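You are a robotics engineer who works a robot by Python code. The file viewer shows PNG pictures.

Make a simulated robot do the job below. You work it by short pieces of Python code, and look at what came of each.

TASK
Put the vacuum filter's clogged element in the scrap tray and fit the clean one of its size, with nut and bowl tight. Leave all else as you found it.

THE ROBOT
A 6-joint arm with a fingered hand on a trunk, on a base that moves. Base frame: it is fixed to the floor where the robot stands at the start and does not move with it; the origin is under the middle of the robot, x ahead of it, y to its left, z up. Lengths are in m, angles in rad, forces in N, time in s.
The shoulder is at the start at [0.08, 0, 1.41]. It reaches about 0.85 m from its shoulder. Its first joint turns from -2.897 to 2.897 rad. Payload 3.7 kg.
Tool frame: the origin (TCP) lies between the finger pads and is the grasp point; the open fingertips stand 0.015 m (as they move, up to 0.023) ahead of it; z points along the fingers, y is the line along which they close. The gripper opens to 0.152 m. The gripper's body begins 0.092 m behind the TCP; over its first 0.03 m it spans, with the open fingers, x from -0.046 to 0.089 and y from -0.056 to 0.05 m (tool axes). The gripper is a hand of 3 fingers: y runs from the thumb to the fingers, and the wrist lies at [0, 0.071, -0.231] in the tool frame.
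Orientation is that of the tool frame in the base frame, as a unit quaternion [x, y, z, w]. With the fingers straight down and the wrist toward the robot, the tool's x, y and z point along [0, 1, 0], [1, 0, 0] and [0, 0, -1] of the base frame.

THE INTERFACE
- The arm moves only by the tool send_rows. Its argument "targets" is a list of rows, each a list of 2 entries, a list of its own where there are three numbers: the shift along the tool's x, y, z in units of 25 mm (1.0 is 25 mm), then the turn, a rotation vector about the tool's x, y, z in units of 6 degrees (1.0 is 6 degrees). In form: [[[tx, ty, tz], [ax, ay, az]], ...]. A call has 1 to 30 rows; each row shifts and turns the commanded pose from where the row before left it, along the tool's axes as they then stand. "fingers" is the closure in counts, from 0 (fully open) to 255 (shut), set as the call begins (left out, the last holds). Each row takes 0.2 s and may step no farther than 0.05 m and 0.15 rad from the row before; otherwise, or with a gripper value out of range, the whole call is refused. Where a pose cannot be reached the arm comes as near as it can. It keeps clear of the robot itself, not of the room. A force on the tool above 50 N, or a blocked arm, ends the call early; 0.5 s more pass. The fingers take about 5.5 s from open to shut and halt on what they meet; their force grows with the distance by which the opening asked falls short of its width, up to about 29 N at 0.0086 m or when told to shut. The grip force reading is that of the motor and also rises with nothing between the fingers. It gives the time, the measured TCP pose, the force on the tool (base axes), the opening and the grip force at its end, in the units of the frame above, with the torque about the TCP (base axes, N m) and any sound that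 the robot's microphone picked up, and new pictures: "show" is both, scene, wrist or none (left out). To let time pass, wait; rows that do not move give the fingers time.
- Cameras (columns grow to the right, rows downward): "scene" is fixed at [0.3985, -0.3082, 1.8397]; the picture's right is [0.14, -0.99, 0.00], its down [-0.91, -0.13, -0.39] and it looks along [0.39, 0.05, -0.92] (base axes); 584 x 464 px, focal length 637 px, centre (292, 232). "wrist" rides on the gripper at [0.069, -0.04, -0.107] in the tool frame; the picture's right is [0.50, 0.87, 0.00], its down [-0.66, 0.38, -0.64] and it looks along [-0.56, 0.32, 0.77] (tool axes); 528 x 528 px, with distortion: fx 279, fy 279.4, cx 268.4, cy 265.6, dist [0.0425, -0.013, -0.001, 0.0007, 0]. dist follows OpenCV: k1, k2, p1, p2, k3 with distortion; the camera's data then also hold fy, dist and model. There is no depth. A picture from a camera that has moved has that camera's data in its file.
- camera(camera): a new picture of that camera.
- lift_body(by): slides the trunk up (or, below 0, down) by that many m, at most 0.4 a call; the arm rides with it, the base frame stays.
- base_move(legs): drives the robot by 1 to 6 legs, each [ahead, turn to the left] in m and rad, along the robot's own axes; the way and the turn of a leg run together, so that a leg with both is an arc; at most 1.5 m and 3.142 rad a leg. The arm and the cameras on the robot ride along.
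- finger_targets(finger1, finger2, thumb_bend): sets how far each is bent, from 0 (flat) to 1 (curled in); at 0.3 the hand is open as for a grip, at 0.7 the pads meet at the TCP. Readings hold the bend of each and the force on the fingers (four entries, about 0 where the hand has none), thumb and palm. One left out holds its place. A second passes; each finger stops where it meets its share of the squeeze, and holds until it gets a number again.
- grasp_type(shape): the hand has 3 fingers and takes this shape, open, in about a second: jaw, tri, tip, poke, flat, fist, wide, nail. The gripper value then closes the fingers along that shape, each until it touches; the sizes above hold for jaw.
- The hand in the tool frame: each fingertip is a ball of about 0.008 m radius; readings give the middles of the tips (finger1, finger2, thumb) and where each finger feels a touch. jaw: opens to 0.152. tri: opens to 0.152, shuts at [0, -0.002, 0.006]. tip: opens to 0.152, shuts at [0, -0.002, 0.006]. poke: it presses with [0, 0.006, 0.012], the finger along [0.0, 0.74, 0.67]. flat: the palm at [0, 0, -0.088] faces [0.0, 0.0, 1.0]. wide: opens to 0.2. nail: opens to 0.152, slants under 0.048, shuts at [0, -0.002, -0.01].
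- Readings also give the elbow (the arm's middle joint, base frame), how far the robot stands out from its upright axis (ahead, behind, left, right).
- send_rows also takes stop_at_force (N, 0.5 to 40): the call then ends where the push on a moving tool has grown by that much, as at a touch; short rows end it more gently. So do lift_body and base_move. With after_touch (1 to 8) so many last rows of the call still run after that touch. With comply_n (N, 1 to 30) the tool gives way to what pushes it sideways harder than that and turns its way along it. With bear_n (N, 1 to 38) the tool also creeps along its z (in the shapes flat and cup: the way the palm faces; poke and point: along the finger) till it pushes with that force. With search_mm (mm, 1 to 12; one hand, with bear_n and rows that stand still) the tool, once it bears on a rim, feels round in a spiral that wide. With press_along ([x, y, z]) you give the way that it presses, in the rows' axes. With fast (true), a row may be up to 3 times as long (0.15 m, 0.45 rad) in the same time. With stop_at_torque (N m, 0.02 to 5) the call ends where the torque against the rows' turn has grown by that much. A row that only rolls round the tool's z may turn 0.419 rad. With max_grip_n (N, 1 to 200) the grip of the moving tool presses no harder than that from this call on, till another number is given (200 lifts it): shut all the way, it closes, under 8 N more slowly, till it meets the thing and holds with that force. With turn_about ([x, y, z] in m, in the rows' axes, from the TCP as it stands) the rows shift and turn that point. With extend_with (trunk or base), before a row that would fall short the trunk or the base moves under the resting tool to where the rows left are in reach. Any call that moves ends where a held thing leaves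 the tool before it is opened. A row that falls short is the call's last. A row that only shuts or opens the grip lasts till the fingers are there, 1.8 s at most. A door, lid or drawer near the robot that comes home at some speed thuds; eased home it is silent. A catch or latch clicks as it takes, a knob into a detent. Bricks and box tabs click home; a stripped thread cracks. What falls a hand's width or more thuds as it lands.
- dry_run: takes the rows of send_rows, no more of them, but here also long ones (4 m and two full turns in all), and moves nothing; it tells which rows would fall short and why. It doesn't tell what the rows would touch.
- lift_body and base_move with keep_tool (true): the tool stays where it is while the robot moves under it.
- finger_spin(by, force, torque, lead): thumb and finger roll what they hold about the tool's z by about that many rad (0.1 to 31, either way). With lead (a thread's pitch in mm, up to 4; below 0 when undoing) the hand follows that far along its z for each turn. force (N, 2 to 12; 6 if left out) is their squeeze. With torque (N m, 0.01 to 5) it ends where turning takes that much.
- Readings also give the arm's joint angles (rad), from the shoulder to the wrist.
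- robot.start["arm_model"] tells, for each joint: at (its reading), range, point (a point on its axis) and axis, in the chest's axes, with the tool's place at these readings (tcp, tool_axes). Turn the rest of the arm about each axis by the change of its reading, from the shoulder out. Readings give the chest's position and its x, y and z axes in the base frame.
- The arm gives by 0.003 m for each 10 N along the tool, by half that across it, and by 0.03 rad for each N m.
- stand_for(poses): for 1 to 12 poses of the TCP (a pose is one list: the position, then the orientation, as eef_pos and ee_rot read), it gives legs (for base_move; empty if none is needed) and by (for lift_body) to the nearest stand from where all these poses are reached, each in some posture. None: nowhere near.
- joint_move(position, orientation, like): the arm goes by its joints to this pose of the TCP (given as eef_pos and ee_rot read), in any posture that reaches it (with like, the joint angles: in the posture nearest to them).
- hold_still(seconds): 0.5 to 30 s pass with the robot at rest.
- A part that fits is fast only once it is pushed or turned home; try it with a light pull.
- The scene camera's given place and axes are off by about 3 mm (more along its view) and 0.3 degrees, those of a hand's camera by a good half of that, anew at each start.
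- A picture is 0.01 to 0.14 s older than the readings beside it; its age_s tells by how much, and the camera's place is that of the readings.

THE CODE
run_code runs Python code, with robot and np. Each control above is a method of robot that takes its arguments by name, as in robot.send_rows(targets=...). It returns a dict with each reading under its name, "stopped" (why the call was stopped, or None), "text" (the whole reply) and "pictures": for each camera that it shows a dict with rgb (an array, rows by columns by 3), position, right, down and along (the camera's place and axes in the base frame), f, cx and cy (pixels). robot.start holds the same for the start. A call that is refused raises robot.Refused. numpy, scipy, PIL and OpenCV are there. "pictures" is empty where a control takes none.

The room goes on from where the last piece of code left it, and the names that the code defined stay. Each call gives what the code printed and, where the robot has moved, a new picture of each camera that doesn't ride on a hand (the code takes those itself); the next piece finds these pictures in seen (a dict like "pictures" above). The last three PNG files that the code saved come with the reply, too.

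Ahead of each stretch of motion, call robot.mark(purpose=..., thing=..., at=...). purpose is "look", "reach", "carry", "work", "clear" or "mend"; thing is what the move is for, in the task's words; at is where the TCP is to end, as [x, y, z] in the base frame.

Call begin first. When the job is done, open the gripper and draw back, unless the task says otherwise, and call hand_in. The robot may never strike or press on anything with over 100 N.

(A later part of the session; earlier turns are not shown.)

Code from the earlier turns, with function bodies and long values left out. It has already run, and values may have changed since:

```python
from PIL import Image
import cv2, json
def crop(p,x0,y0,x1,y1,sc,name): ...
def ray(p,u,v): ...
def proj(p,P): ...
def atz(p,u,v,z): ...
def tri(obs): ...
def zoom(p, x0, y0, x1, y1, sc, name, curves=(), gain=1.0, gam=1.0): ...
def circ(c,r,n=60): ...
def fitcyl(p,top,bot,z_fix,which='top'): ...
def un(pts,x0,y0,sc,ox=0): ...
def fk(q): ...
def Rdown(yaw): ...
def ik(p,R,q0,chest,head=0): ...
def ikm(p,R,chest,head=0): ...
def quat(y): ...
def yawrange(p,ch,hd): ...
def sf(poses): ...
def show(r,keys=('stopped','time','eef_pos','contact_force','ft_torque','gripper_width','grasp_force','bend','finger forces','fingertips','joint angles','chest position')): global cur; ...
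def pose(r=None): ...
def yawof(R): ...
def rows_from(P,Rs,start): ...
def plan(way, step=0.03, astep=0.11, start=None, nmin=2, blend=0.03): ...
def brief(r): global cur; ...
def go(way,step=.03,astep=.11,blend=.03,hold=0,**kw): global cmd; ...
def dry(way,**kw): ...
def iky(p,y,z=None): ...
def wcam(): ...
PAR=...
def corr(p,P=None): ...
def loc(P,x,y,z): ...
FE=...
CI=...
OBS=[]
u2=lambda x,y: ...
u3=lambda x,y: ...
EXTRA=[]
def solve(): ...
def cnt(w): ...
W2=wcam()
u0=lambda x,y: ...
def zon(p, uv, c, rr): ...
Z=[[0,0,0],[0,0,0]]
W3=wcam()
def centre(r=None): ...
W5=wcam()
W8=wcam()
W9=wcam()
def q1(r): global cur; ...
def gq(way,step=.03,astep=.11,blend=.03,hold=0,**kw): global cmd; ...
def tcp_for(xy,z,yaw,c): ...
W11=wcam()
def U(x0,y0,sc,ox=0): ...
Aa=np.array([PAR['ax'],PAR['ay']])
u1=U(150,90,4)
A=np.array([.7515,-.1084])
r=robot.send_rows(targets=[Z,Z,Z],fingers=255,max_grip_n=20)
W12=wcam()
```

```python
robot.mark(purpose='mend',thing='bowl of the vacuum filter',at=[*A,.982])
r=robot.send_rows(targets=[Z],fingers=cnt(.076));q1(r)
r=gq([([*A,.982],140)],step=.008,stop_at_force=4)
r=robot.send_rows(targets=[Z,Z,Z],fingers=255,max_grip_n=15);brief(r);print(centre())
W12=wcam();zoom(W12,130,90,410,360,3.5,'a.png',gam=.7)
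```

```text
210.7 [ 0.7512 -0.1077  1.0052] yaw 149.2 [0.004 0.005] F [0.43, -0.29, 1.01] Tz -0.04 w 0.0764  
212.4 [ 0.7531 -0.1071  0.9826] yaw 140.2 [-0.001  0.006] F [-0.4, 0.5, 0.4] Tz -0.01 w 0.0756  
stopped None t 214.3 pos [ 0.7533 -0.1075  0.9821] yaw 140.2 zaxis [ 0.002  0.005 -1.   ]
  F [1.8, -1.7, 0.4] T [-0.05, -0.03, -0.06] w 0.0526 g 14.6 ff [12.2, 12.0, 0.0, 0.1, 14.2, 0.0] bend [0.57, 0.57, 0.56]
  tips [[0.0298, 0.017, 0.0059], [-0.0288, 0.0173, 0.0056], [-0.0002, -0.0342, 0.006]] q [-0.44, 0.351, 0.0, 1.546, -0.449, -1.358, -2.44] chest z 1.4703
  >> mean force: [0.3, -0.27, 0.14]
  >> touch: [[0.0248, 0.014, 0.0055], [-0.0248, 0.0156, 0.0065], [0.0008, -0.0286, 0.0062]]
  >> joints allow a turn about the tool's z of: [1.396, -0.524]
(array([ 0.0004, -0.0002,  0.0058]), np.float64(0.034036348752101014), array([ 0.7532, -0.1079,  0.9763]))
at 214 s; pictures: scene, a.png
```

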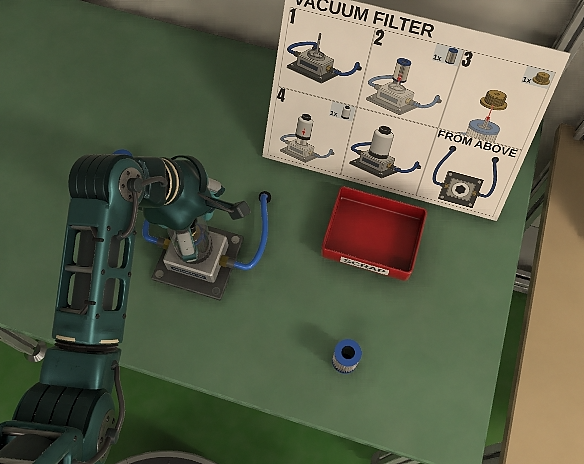

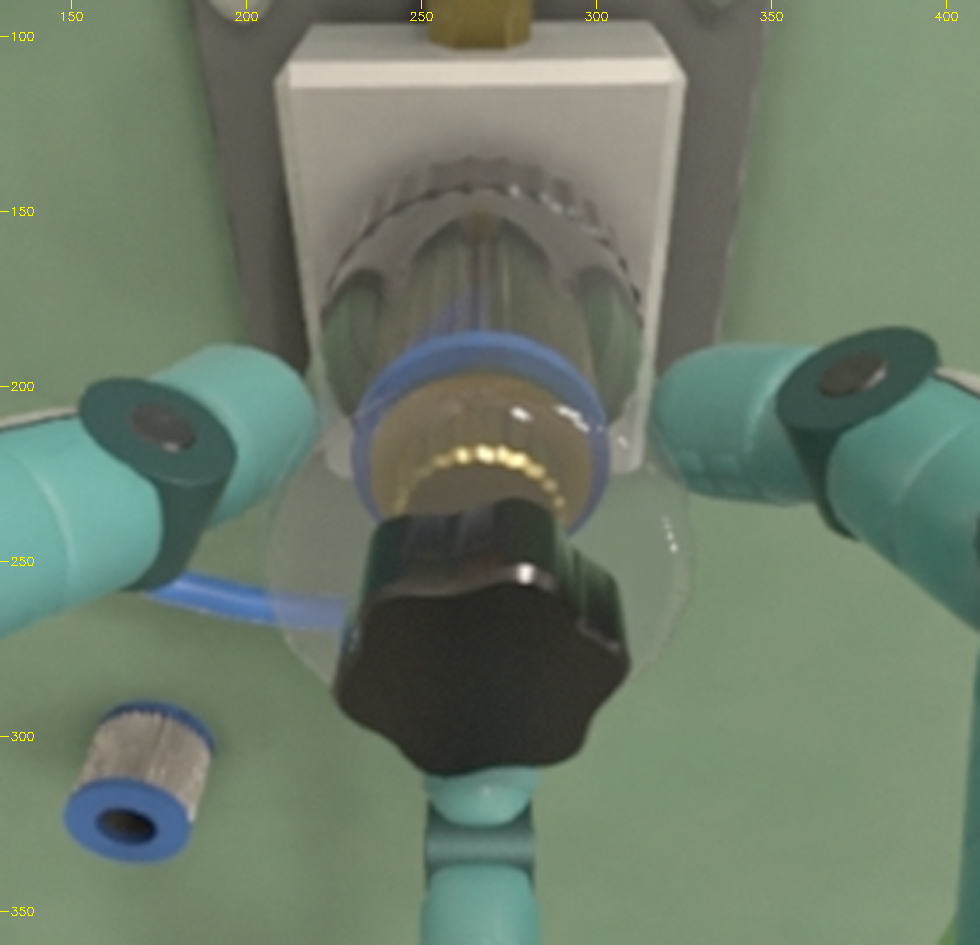

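```python
robot.mark(purpose='work',thing='bowl of the vacuum filter',at=[*A,.994])
A0=A-[.001,.0005]
r=gq([([*A0,.9825],155),([*A0,.994],155)],step=.003,astep=.1,blend=.001,stop_at_force=6);brief(r)
W13=wcam();zoom(W13,130,90,410,360,3.5,'a.png',gam=.7)
```

```text
216.0 [ 0.7533 -0.109   0.9832] yaw 152.3 [0.006 0.001] F [0.4, -0.1, 0.2] Tz -0.02 w 0.0523 stopped in row 6: the force on the tool changed by as much as was asked; the commanded pose now lies on the row's line, as far along as the tool got 
   >> stopped in row 6 the force on the tool changed by as much as was asked; the commanded pose now lies on the row's line, as far along as the tool got
stopped stopped in row 6: the force on the tool changed by as much as was asked; the commanded pose now lies on the row's line, as far along as the tool got t 216.0 pos [ 0.7533 -0.109   0.9832] yaw 152.3 zaxis [ 0.006  0.001 -1.   ]
  F [0.4, -0.1, 0.2] T [0.0, 0.0, -0.02] w 0.0523 g 15.1 ff [15.1, 15.6, 0.0, 0.1, 12.2, 0.0] bend [0.56, 0.55, 0.57]
  tips [[0.0291, 0.0181, 0.0062], [-0.0312, 0.0183, 0.0058], [0.0001, -0.0322, 0.0058]] q [-0.407, 0.326, 0.0, 1.588, -0.316, -1.285, -2.667] chest z 1.4709
  >> touch: [[0.0243, 0.0159, 0.0061], [-0.0263, 0.0172, 0.006], [-0.0008, -0.026, 0.0059]]
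  >> joints allow a turn about the tool's z of: [1.571, -0.175]
  >> stopped in row 6: the force on the tool changed by as much as was asked; the commanded pose now lies on the row's line, as far along as the tool got
at 216 s; pictures: scene, a.png
```

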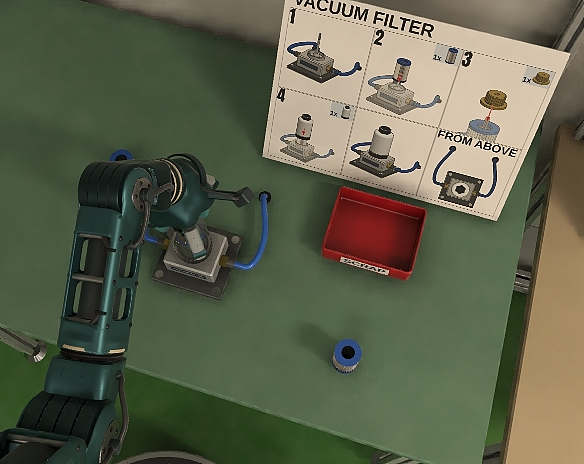

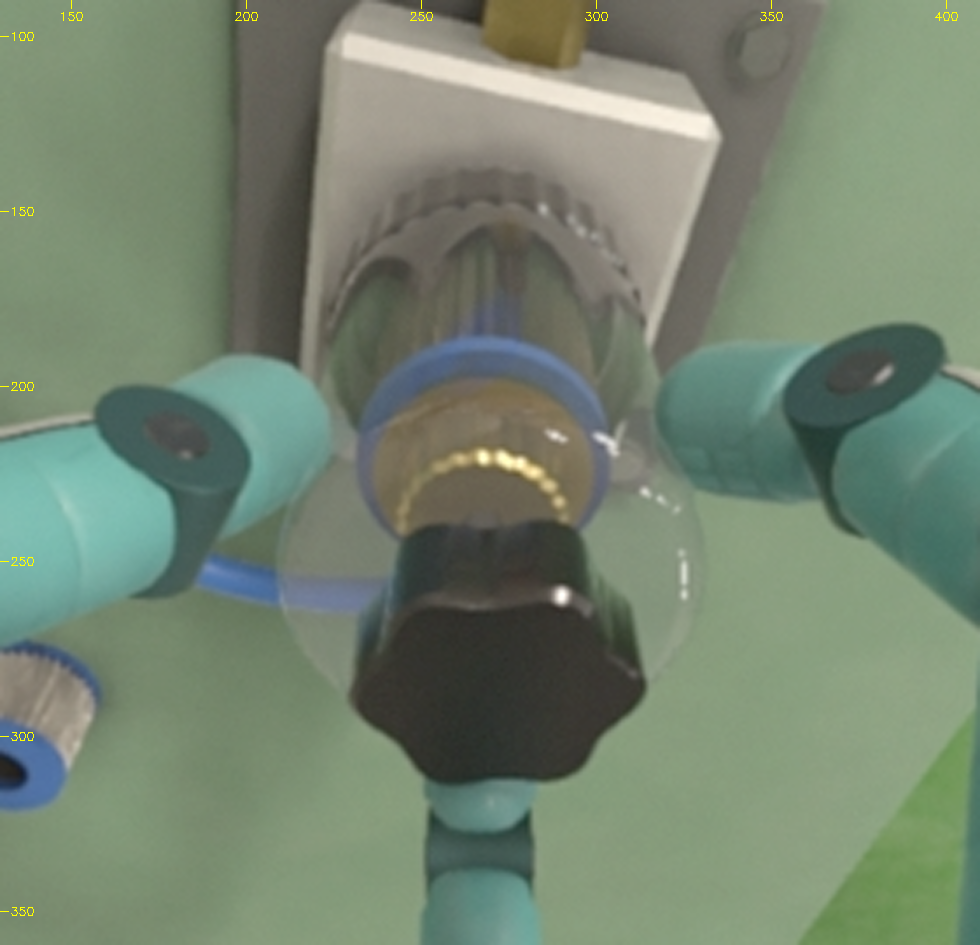

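```python
def ustroke(z,wopen,grip,y0=80,y1=155,pull=.003,rise=.0005):
    r=robot.send_rows(targets=[Z],fingers=cnt(wopen))
    r=gq([([*A0,z],y0)],astep=.135)
    r=robot.send_rows(targets=[Z],fingers=255,max_grip_n=grip);q1(r);print('   centre',centre()[2])
    r=gq([([*A0,z+rise],y1-12),([*A0,z+pull],y1)],astep=.135,hold=2,stop_at_torque=.5);print('   centre',centre()[2])
    return r
A0=A.copy()
r=ustroke(.982,.067,15)
W13=wcam();zoom(W13,130,90,410,360,3.5,'a.png',gam=.7)
```

```text
219.9 [ 0.7506 -0.1092  0.9814] yaw 80.0 [-0.004 -0.004] F [-0.1, 0.3, 0.5] Tz -0.01 w 0.0668  
221.3 [ 0.7505 -0.1093  0.9809] yaw 80.1 [-0.002 -0.004] F [0.29, -0.22, 0.43] Tz 0.02 w 0.053  
   centre [ 0.7509 -0.1087  0.9747]
224.2 [ 0.7514 -0.1088  0.9842] yaw 154.8 [-0.002 -0.004] F [-0.52, 0.31, -0.87] Tz -0.01 w 0.0527  
   centre [ 0.7502 -0.1087  0.9785]
at 224 s; pictures: scene, a.png
```

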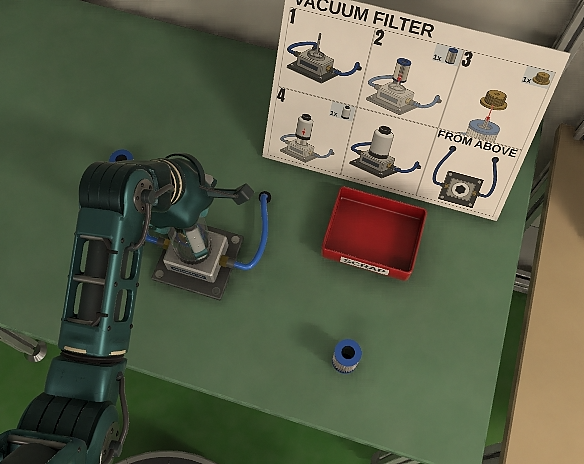

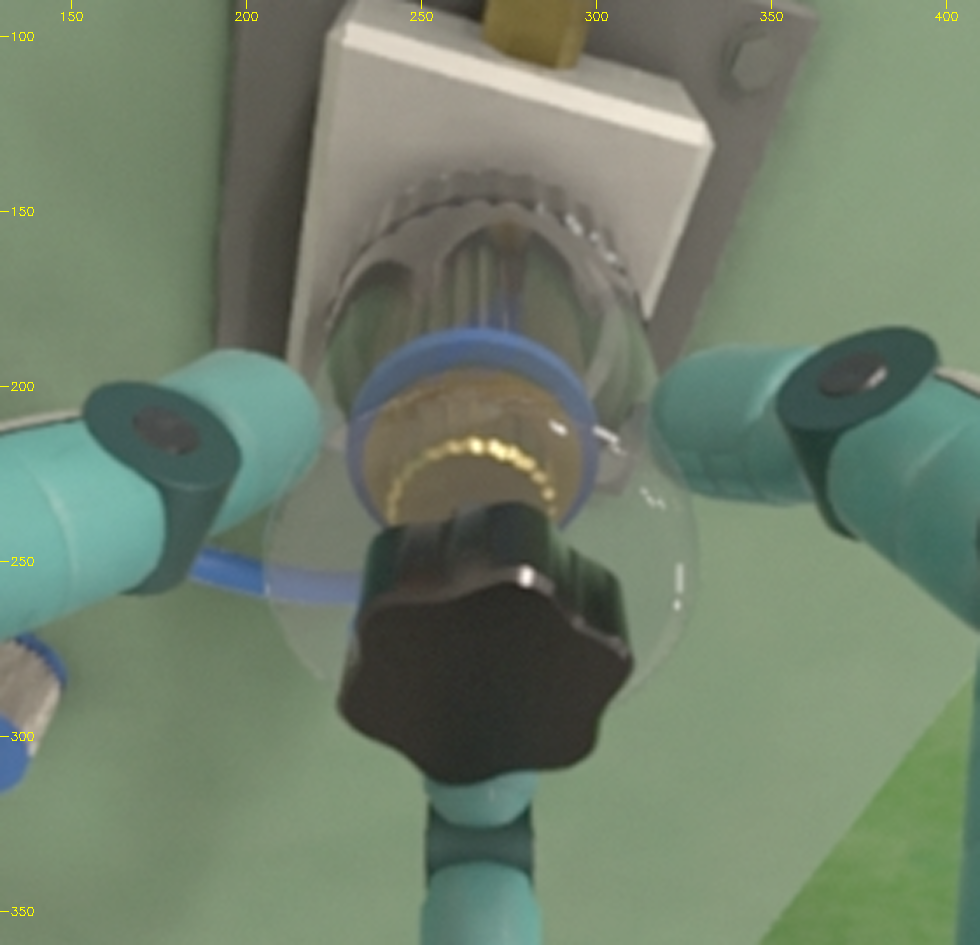

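```python
BOWL=np.array([.672,.012])
robot.mark(purpose='carry',thing='bowl of the vacuum filter',at=[*BOWL,.93])
r=gq([([*(A+[.0005,0]),1.075],148)],step=.008,stop_at_force=6);brief(r)
W14=wcam();zoom(W14,0,0,528,528,2,'a.png',gam=.7)
for p,y in(([*BOWL,1.07],148),([*BOWL,1.07],160),([*BOWL,.93],148),([.70,.03,1.07],155),([.70,.03,.93],150)): print(p,y,iky(p,y))
```

```text
228.6 [ 0.7517 -0.1081  1.0757] yaw 148.3 [0.001 0.003] F [-0.4, 0.1, 0.1] Tz 0.0 w 0.0529  
stopped None t 228.6 pos [ 0.7517 -0.1081  1.0757] yaw 148.3 zaxis [ 0.001  0.003 -1.   ]
  F [-0.4, 0.1, 0.1] T [-0.01, 0.01, 0.0] w 0.0529 g 14.1 ff [13.9, 13.7, 0.1, 0.1, 13.8, 0.0] bend [0.57, 0.56, 0.56]
  tips [[0.0306, 0.017, 0.0045], [-0.0299, 0.0168, 0.0068], [-0.0004, -0.033, 0.0057]] q [-0.421, 0.429, 0.0, 1.798, -0.349, -1.607, -2.702] chest z 1.4709
  >> touch: [[0.0247, 0.015, 0.0055], [-0.0247, 0.0145, 0.0064], [-0.0001, -0.0277, 0.0051]]
  >> joints allow a turn about the tool's z of: [0.873, -0.349]
[np.float64(0.672), np.float64(0.012), 1.07] 148 (array([-0.7855,  0.2818,  0.    ,  2.0196, -0.5596, -1.7997, -2.479 ]), np.float64(8.250385267534847e-09))
[np.float64(0.672), np.float64(0.012), 1.07] 160 (array([-0.7558,  0.2553,  0.    ,  2.0613, -0.4302, -1.7288, -2.6447]), np.float64(3.919166773184026e-15))
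[np.float64(0.672), np.float64(0.012), 0.93] 148 (array([-0.7855,  0.1446,  0.    ,  1.6471, -0.5565, -1.3646, -2.2112]), np.float64(3.831030621366568e-13))
[0.7, 0.03, 1.07] 155 (array([-0.788 ,  0.3462,  0.    ,  1.9147, -0.4926, -1.7192, -2.5382]), np.float64(3.9910678119277045e-14))
[0.7, 0.03, 0.93] 150 (array([-0.7987,  0.2362,  0.    ,  1.521 , -0.5521, -1.3241, -2.2112]), np.float64(1.5019200980826058e-14))
at 229 s; pictures: scene, a.png
```

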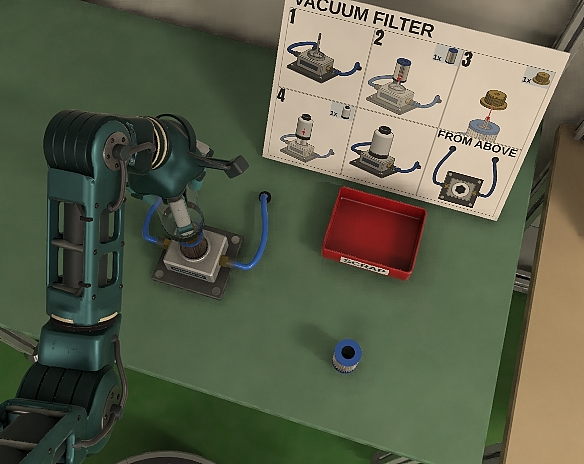

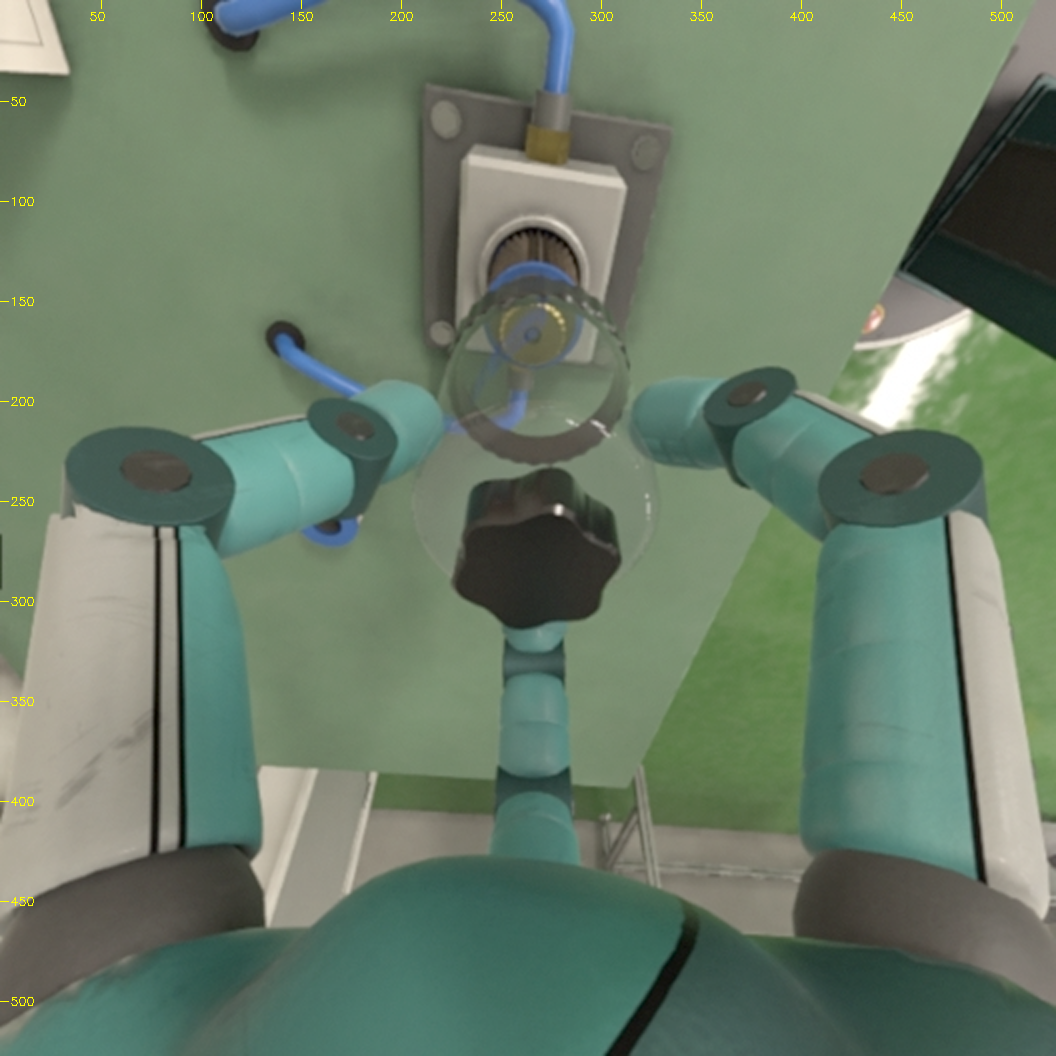

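```python
BOWL=np.array([.68,.03])
robot.mark(purpose='carry',thing='bowl of the vacuum filter',at=[*BOWL,.929])
r=gq([([.715,-.035,1.078],150),([*BOWL,1.03],150),([*BOWL,.94],150)],step=.025,blend=.025)
r=gq([([*BOWL,.92],150)],step=.002,stop_at_force=3);brief(r)
W15=wcam();zoom(W15,0,0,528,528,2,'a.png',gam=.7)
```

```text
231.7 [0.6784 0.0299 0.9404] yaw 149.8 [-0.002 -0.001] F [0.7, 0.5, -0.9] Tz 0.01 w 0.0522  
234.2 [0.6785 0.0295 0.9271] yaw 150.0 [0. 0.] F [-0.6, -0.8, -0.9] Tz -0.02 w 0.0525 stopped in row 10: the force on the tool changed by as much as was asked; the commanded pose now lies on the row's line, as far along as the tool got 
   >> stopped in row 10 the force on the tool changed by as much as was asked; the commanded pose now lies on the row's line, as far along as the tool got
stopped stopped in row 10: the force on the tool changed by as much as was asked; the commanded pose now lies on the row's line, as far along as the tool got t 234.2 pos [0.6785 0.0295 0.9271] yaw 150.0 zaxis [ 0.  0. -1.]
  F [-0.6, -0.8, -0.9] T [0.01, 0.01, -0.02] w 0.0525 g 14.9 ff [14.0, 14.8, 0.0, 0.0, 14.4, 0.0] bend [0.57, 0.56, 0.56]
  tips [[0.0306, 0.017, 0.0045], [-0.0305, 0.017, 0.0059], [-0.0004, -0.033, 0.0057]] q [-0.815, 0.176, 0.0, 1.59, -0.557, -1.34, -2.203] chest z 1.4708
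  >> touch: [[0.0251, 0.0139, 0.0053], [-0.0252, 0.0141, 0.0064], [0.0002, -0.0282, 0.0061]]
  >> joints allow a turn about the tool's z of: [1.222, -0.698]
  >> stopped in row 10: the force on the tool changed by as much as was asked; the commanded pose now lies on the row's line, as far along as the tool got
at 234 s; pictures: scene, a.png
```

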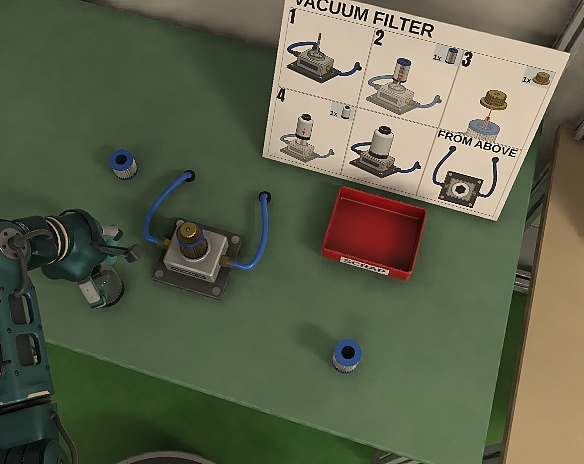

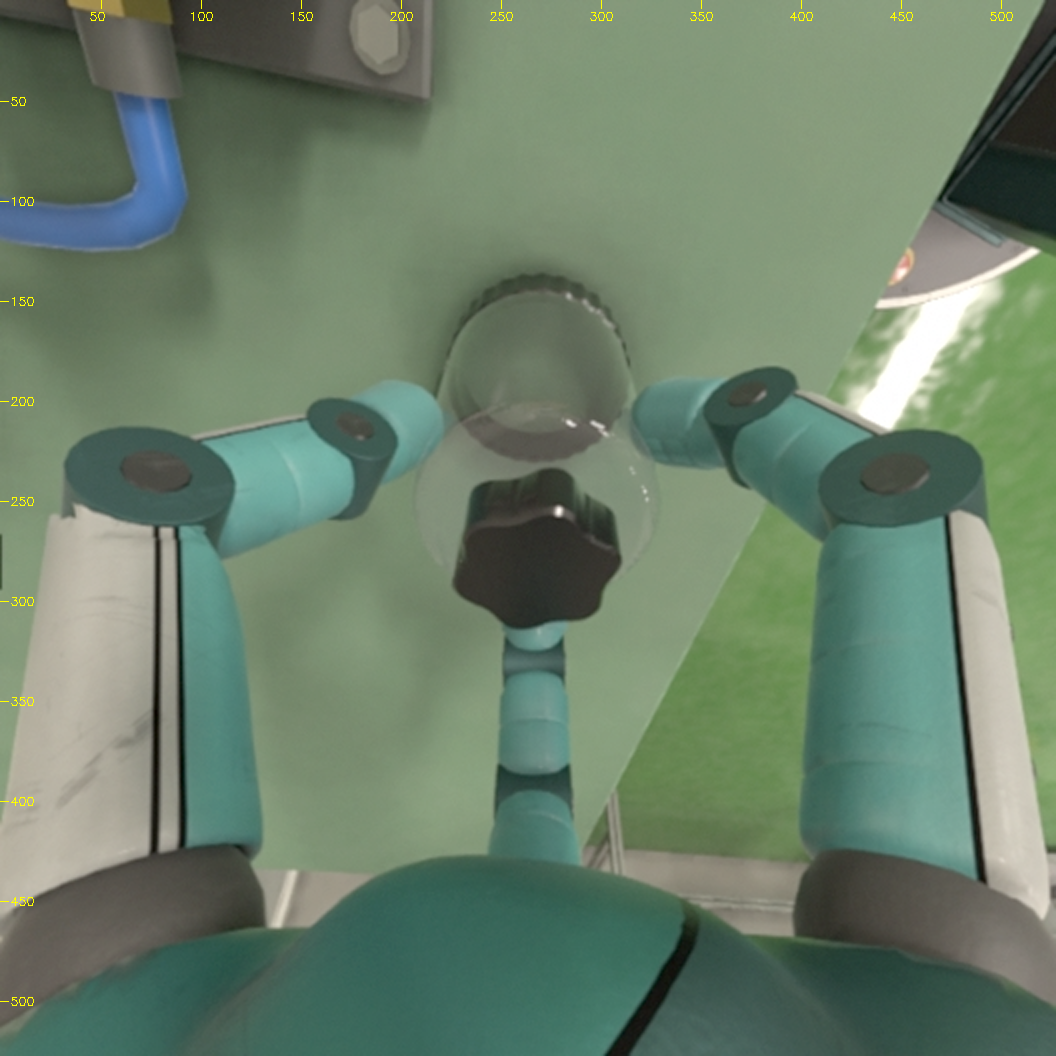

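```python
BOWLpose=pose();print(centre())
robot.mark(purpose='clear',thing='bowl of the vacuum filter',at=[.679,.03,.985])
r=robot.send_rows(targets=[Z],fingers=cnt(.072));q1(r)
W16=wcam()
robot.mark(purpose='reach',thing='nut of the vacuum filter',at=[*A,.975])
r=gq([([.679,.03,1.0],145),([*A,1.003],100)],step=.022,blend=.018)
W17=wcam();zoom(W17,0,0,528,528,2,'a.png',gam=.7)
zoom(corr(W17),205,125,330,260,8,'b.png',gam=.7)
```

```text
(array([0.    , 0.0013, 0.0054]), np.float64(0.034333949102892315), array([0.6773, 0.0301, 0.9217]))
235.4 [0.6786 0.0294 0.9269] yaw 150.0 [0. 0.] F [0.09, 0.08, 0.64] Tz -0.01 w 0.0727  
238.4 [ 0.7525 -0.1095  1.0025] yaw 99.9 [-0.002 -0.002] F [1.1, -0.5, 0.2] Tz 0.01 w 0.0729
at 238 s; pictures: scene, a.png, b.png
```

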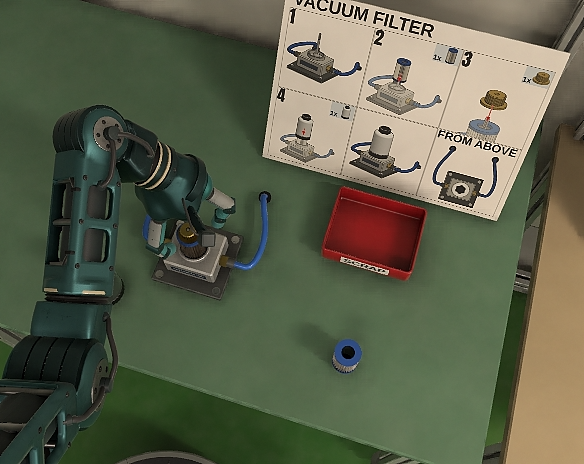

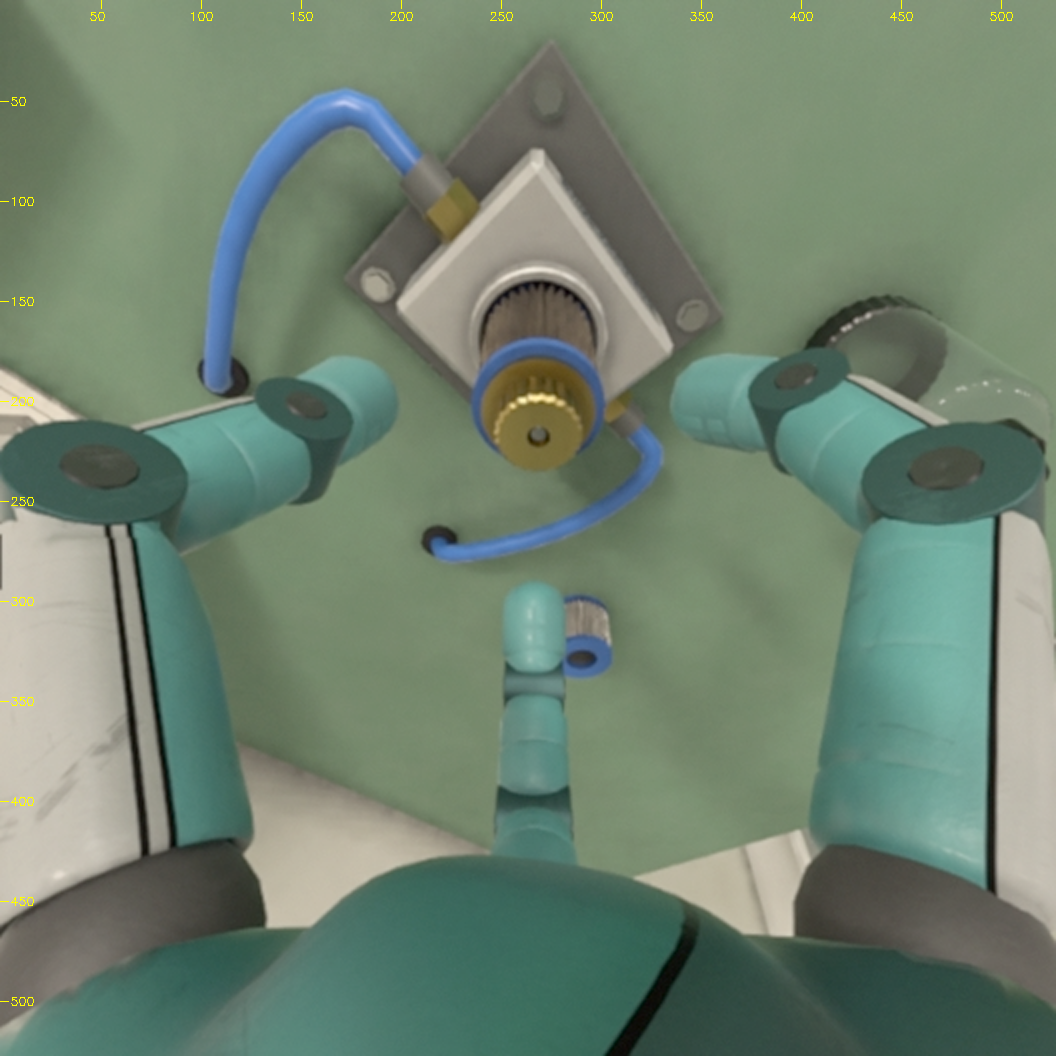

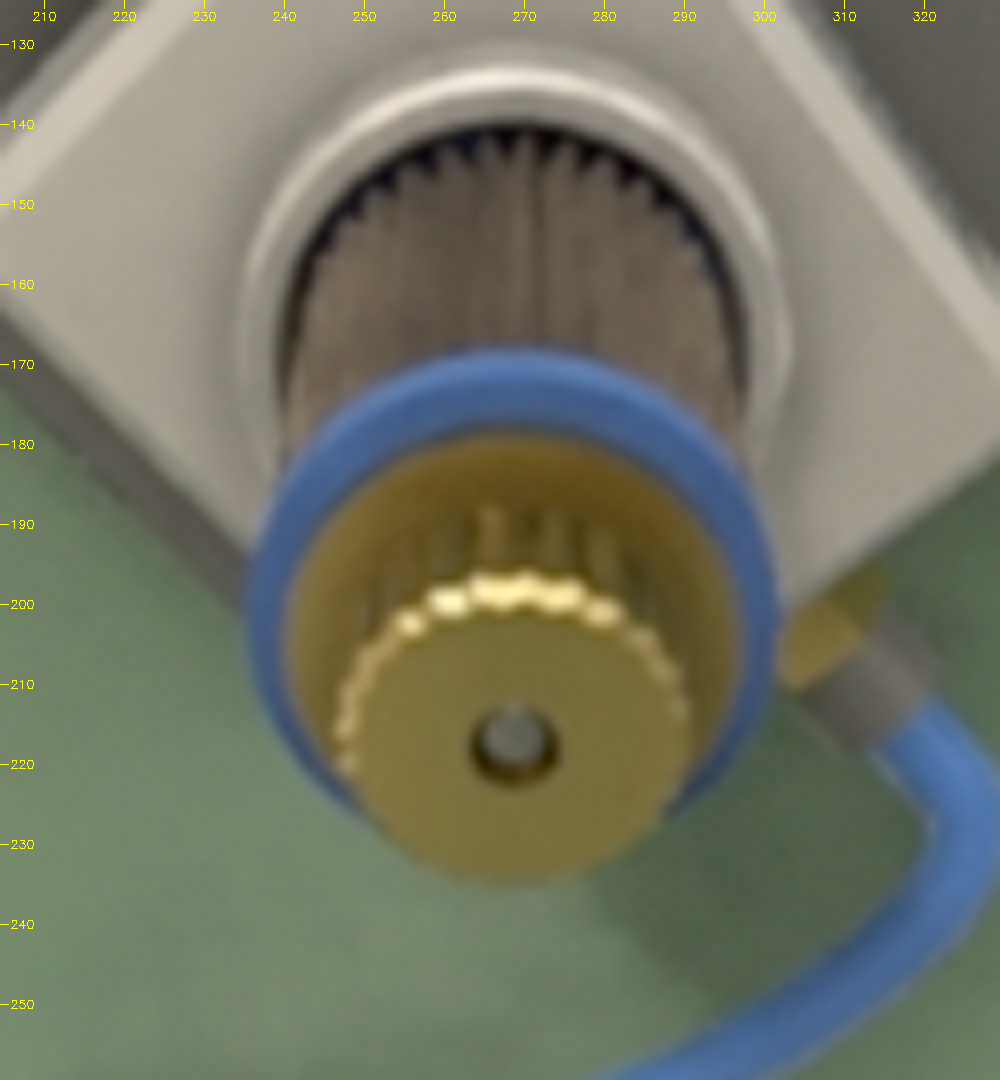

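```python
PAR.update(zn=.975,rn=.0125,zr=.903,rro=.025,rri=.022)
FE['nut']=lambda P:np.array([P['ax'],P['ay'],P['zn']])
CI['nut']=lambda P:(P['ax'],P['ay'],P['zn']-.0005,P['rn']);CI['ro']=lambda P:(P['ax'],P['ay'],P['zr']-.001,P['rro']);CI['ri']=lambda P:(P['ax'],P['ay'],P['zr'],P['rri'])
u1=U(205,125,8)
OBS.append((W17,dict(bFR=u0(549,99),bBR=u0(376,286),bFL=u0(692,316),kFR=u0(539,162),kBR=u0(402,306),kFL=u0(670,349),pFR=u0(552,40),pFL=u0(724,318),pBR=u0(345,277),ftop=u0(582,658),g1=u0(439,541),g2=u0(222,377),nut=u1(514,744)),
 dict(etop=[u1(247,620),u1(781,625),u1(290,755),u1(735,762)],fl=[u1(284,640),u1(743,640)],nut=[u1(335,740),u1(692,735),u1(512,887),u1(400,848),u1(630,850)],ro=[u1(238,345),u1(795,345),u1(515,64)],ri=[u1(277,370),u1(753,370),u1(515,122),u1(345,195),u1(685,195)])))
solve()
Aa=np.array([PAR['ax'],PAR['ay']])
print('near edges: nut top',zon(W17,u1(515,590),Aa,PAR['rn']),'head foot',zon(W17,u1(515,503),Aa,PAR['rn']),'flange low',zon(W17,u1(515,428),Aa,PAR['rfl']),'cap low',zon(W17,u1(515,346),Aa,PAR['re']),'stud',zon(W17,u1(514,730),Aa,0),'hole',zon(W17,u1(514,744),Aa,0))
```

```text
rms 0.74 max 3.0
rms 0.48 max 1.3
rms 0.75 max 2.1
rms 1.34 max 3.2
rms 0.58 max 1.3
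rms 1.28 max 4.2
rms 0.64 max 1.4
rms 0.87 max 2.2
ax=0.7515(0.2), ay=-0.1082(0.2), th=-0.1628(2.5), bx=0.0470(0.3), by=0.0491(0.2), zb=0.8619(2.2), zt=0.8511(2.9), kx=0.0344(0.2), ky=0.0400(0.2), zk=0.8939(2.1), zknob=0.9989(1.9), rknob=0.0175(0.2), pk=-0.1602(10.1), ze=0.9572(2.2), re=0.0205(0.2), rfl=0.0169(0.2), zfl=0.9596(2.2), nx=0.6170(1.0), ny=-0.3673(0.5), nh=0.0600(1.4), fx=0.8969(1.1), fy=0.0507(1.1), fh=0.0372(1.0), g1x=0.9009(1.3), g1y=-0.0622(1.0), g2x=0.8792(1.4), g2y=-0.1995(0.7), px=0.0569(0.3), py=0.0596(0.3), zp=0.8584(2.2), s0=0.0029(2.4), s1=-0.0021(2.3), s2=-0.0011(2.4), s3=0.0002(2.3), s4=0.0027(2.3), s5=-0.0056(2.1), w0=0.0009(0.4), w1=-0.0009(1.3), w2=-0.0004(1.6), w3=-0.0062(2.9), w4=0.0008(1.5), w5=-0.0005(1.6), zn=0.9748(2.0), rn=0.0124(0.4), zr=0.9089(2.5), rro=0.0257(0.4), rri=0.0217(0.4)
near edges: nut top [np.float64(0.9765), np.float64(0.9271)] head foot [np.float64(0.9634), np.float64(0.9092)] flange low [np.float64(0.9612), np.float64(0.881)] cap low [np.float64(0.9559), np.float64(0.8487)] stud [np.float64(0.973), np.float64(0.973)] hole [np.float64(0.9749), np.float64(0.9749)]
at 238 s; pictures: none, as the robot has not moved
```

```python
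A=np.array([.7514,-.1083])
r=gq([([*A,.9768],70)],step=.006,astep=.1,fingers=cnt(.040),stop_at_force=4)
r=robot.send_rows(targets=[Z,Z,Z],fingers=255,max_grip_n=20);brief(r);print(centre())
W18=wcam();zoom(W18,180,140,360,320,5,'a.png',gam=.7)
```

```text
240.4 [ 0.7508 -0.108   0.9775] yaw 70.2 [-0.001 -0.006] F [0.2, 0.0, -0.2] Tz -0.01 w 0.0392  
stopped None t 242.2 pos [ 0.7506 -0.1085  0.9771] yaw 70.2 zaxis [-0.001 -0.006 -1.   ]
  F [0.1, -1.0, 0.5] T [-0.03, -0.03, 0.0] w 0.0189 g 14.1 ff [11.4, 13.8, 0.0, 0.0, 15.1, 0.0] bend [0.66, 0.65, 0.65]
  tips [[0.0146, 0.0095, 0.0048], [-0.016, 0.0087, 0.0063], [-0.0003, -0.0175, 0.0061]] q [-0.483, 0.611, 0.0, 1.077, -0.684, -1.927, -1.319] chest z 1.4709
  >> mean force: [0.07, -0.53, 0.1]
  >> touch: [[0.0098, 0.0048, 0.0044], [-0.0114, 0.0062, 0.0057], [-0.0005, -0.0119, 0.0066]]
  >> joints allow a turn about the tool's z of: [0.175, -1.745]
(array([-0.0005,  0.0002,  0.0057]), np.float64(0.017704477042459348), array([ 0.7511, -0.1085,  0.9714]))
at 242 s; pictures: scene, a.png
```

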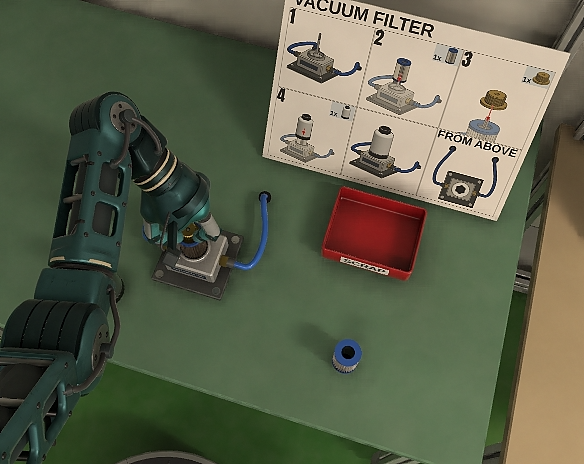

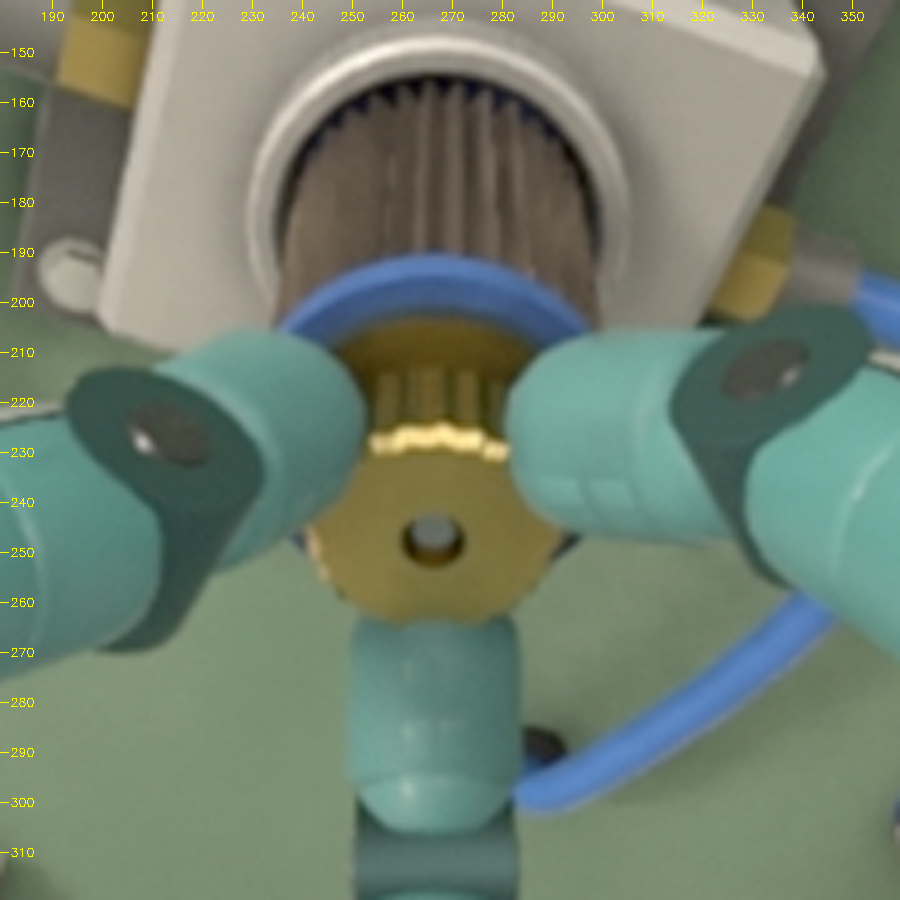

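```python
robot.mark(purpose='work',thing='nut of the vacuum filter',at=[*A,.978])
for y in(75,81,92):
    r=gq([([*A,.9768],y)],astep=.1,stop_at_torque=.8)
W19=wcam()
r=gq([([*A,.9771],160)],astep=.135,stop_at_torque=.8);brief(r)
W20=wcam();Image.fromarray(np.hstack([zoom(q,210,170,330,290,4,None,gam=.7) for q in(W18,W19,W20)])).save('a.png')
```

```text
243.3 [ 0.7513 -0.1078  0.9771] yaw 75.1 [-0.002 -0.002] F [0.2, -0.7, 0.0] Tz -0.03 w 0.0189  
244.6 [ 0.7512 -0.1079  0.9771] yaw 80.8 [ 0.004 -0.002] F [1.0, 0.2, 1.0] Tz -0.03 w 0.019  
245.9 [ 0.7511 -0.1079  0.9771] yaw 92.1 [ 0.006 -0.002] F [1.8, -1.3, 0.3] Tz -0.02 w 0.0188  
248.6 [ 0.7518 -0.1083  0.9773] yaw 159.9 [0.002 0.001] F [1.7, -1.1, 0.5] Tz -0.04 w 0.0188  
stopped None t 248.6 pos [ 0.7518 -0.1083  0.9773] yaw 159.9 zaxis [ 0.002  0.001 -1.   ]
  F [1.7, -1.1, 0.5] T [-0.02, -0.02, -0.04] w 0.0188 g 18.8 ff [12.5, 14.9, 0.0, 0.1, 16.0, 0.0] bend [0.66, 0.65, 0.65]
  tips [[0.0155, 0.009, 0.0049], [-0.016, 0.0087, 0.0063], [-0.0003, -0.0175, 0.0061]] q [-0.386, 0.312, 0.0, 1.588, -0.218, -1.236, -2.813] chest z 1.4701
  >> touch: [[0.0101, 0.0058, 0.005], [-0.0106, 0.0077, 0.0058], [0.0001, -0.0125, 0.0061]]
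  >> joints allow a turn about the tool's z of: [1.745, -0.175]
at 249 s; pictures: scene, a.png
```

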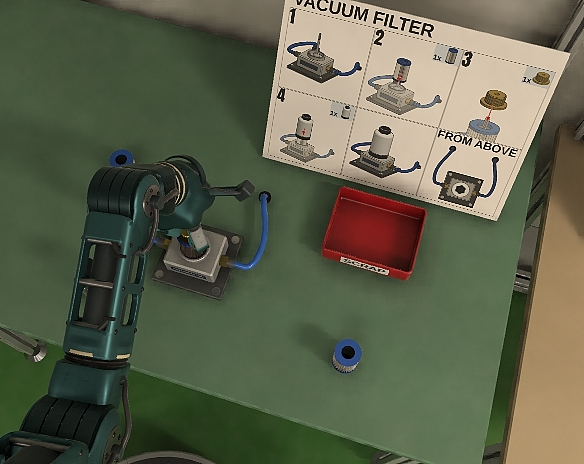

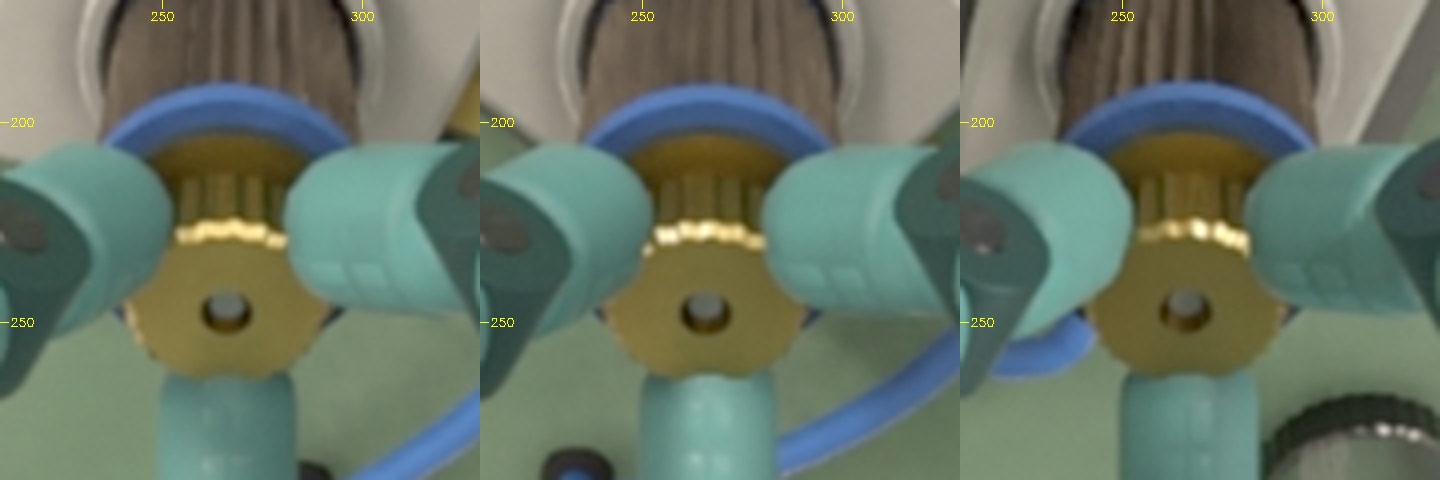

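```python
def nutmeas(p):
    a=p['rgb'].astype(float)
    col=a[150:275,262:272].mean(1);b=(col[:,2]-col[:,0])/(col.sum(1)+1)
    i=np.argmax(col[:,2]-col[:,0])
    def cross(sig,i,step,lev):
        while sig[i+step]>lev:i+=step
        return 150+i+step*(sig[i]-lev)/(sig[i]-sig[i+step])
    cap=cross(b,i,-1,.08);fl=cross(b,i,1,-.05)
    sub=a[232:266,252:282];m=((sub[...,0]-sub[...,2])<.55*np.median(sub[...,0]-sub[...,2])).astype(np.uint8)
    n,lab,st,ce=cv2.connectedComponentsWithStats(m)
    k=[j for j in range(1,n) if 30<st[j,4]<200];k=min(k,key=lambda j:np.hypot(ce[j][0]-14.5,ce[j][1]-15)) if k else None
    return dict(cap=round(cap,1),gap=round(fl-cap,2),hole=None if k is None else (ce[k]+[252,232]).round(1))
for q in(W18,W19,W20):print(nutmeas(q))
zn=.9771;NW=[]
def nstroke(z,pull=0,rise=.00025):
    r=robot.send_rows(targets=[Z],fingers=cnt(.034))
    r=gq([([*A,z],70)],astep=.135)
    r=robot.send_rows(targets=[Z],fingers=255,max_grip_n=12);q1(r);print('   centre',centre()[2],'touch z',[t[2] for t in r['touch'] if t])
    if r['gripper_width']>.024: return None
    r=gq([([*A,z+rise],145),([*A,z+rise+pull],160)],astep=.135,hold=2 if pull else 0,stop_at_torque=.4)
    NW.append(wcam());print('   ',nutmeas(NW[-1]))
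    return r
for i in range(4):
    r=nstroke(zn)
    if r is None or r['stopped']:break
    zn+=.00025
Image.fromarray(np.hstack([zoom(q,220,170,320,290,4,None,gam=.7) for q in NW[-4:]])).save('a.png')
```

```text
{'cap': np.float64(189.8), 'gap': np.float64(12.88), 'hole': array([266.4, 246.6])}
{'cap': np.float64(190.1), 'gap': np.float64(12.55), 'hole': array([265.8, 246.8])}
{'cap': np.float64(189.2), 'gap': np.float64(12.78), 'hole': array([266.7, 245.7])}
253.0 [ 0.7501 -0.1076  0.9774] yaw 70.0 [-0.002 -0.002] F [-0.1, 0.9, 0.1] Tz 0.0 w 0.0332  
254.2 [ 0.7507 -0.1082  0.9766] yaw 70.0 [-0.004  0.001] F [0.24, -0.04, 0.43] Tz -0.02 w 0.0196  
   centre [ 0.7521 -0.1082  0.9704] touch z [0.0083, 0.0103, 0.0066]
257.5 [ 0.7504 -0.1094  0.9755] yaw 160.2 [-0.006  0.001] F [1.0, -2.8, -0.4] Tz -0.03 w 0.0195  
    {'cap': np.float64(189.7), 'gap': np.float64(13.07), 'hole': array([266.6, 246.9])}
261.8 [ 0.7507 -0.1076  0.9763] yaw 70.0 [-0.004  0.001] F [-0.3, 0.7, 0.2] Tz 0.03 w 0.0328  
262.9 [ 0.7508 -0.1075  0.9764] yaw 70.1 [-0.004  0.001] F [-0.06, 0.11, 0.33] Tz -0.01 w 0.019  
   centre [ 0.7509 -0.108   0.9704] touch z [0.0101, 0.0112, 0.0058]
266.7 [ 0.751  -0.1076  0.9762] yaw 160.0 [-0.006 -0.002] F [-0.9, -2.2, -2.4] Tz -0.02 w 0.019  
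    {'cap': np.float64(189.5), 'gap': np.float64(13.24), 'hole': array([266.7, 247.2])}
271.9 [ 0.751  -0.1089  0.9758] yaw 70.0 [ 0.003 -0.005] F [-1.1, 0.8, 0.0] Tz -0.02 w 0.035  
273.2 [ 0.7512 -0.109   0.9754] yaw 70.1 [ 0.001 -0.004] F [0.6, 0.03, 0.28] Tz 0.0 w 0.0204  
   centre [ 0.7522 -0.1082  0.9691] touch z [0.01, 0.0091, 0.0062]
276.5 [ 0.7516 -0.1087  0.9758] yaw 160.0 [-0.002  0.003] F [1.3, -0.7, 0.4] Tz -0.06 w 0.0198  
    {'cap': np.float64(189.3), 'gap': np.float64(13.71), 'hole': array([268. , 247.5])}
280.7 [ 0.7511 -0.1067  0.9778] yaw 70.0 [-0.    -0.002] F [0.2, -0.1, 0.5] Tz -0.04 w 0.034  
282.1 [ 0.7507 -0.1069  0.9774] yaw 70.2 [0. 0.] F [-0.21, 0.01, 0.25] Tz 0.02 w 0.0202  
   centre [ 0.7519 -0.1061  0.9712] touch z [0.0087, 0.0102, 0.0063]
285.3 [ 0.7514 -0.1086  0.9767] yaw 160.0 [-0.002 -0.001] F [1.3, -3.2, 0.0] Tz 0.0 w 0.0193  
    {'cap': np.float64(190.9), 'gap': np.float64(13.58), 'hole': array([267.7, 249. ])}
at 285 s; pictures: scene, a.png
```

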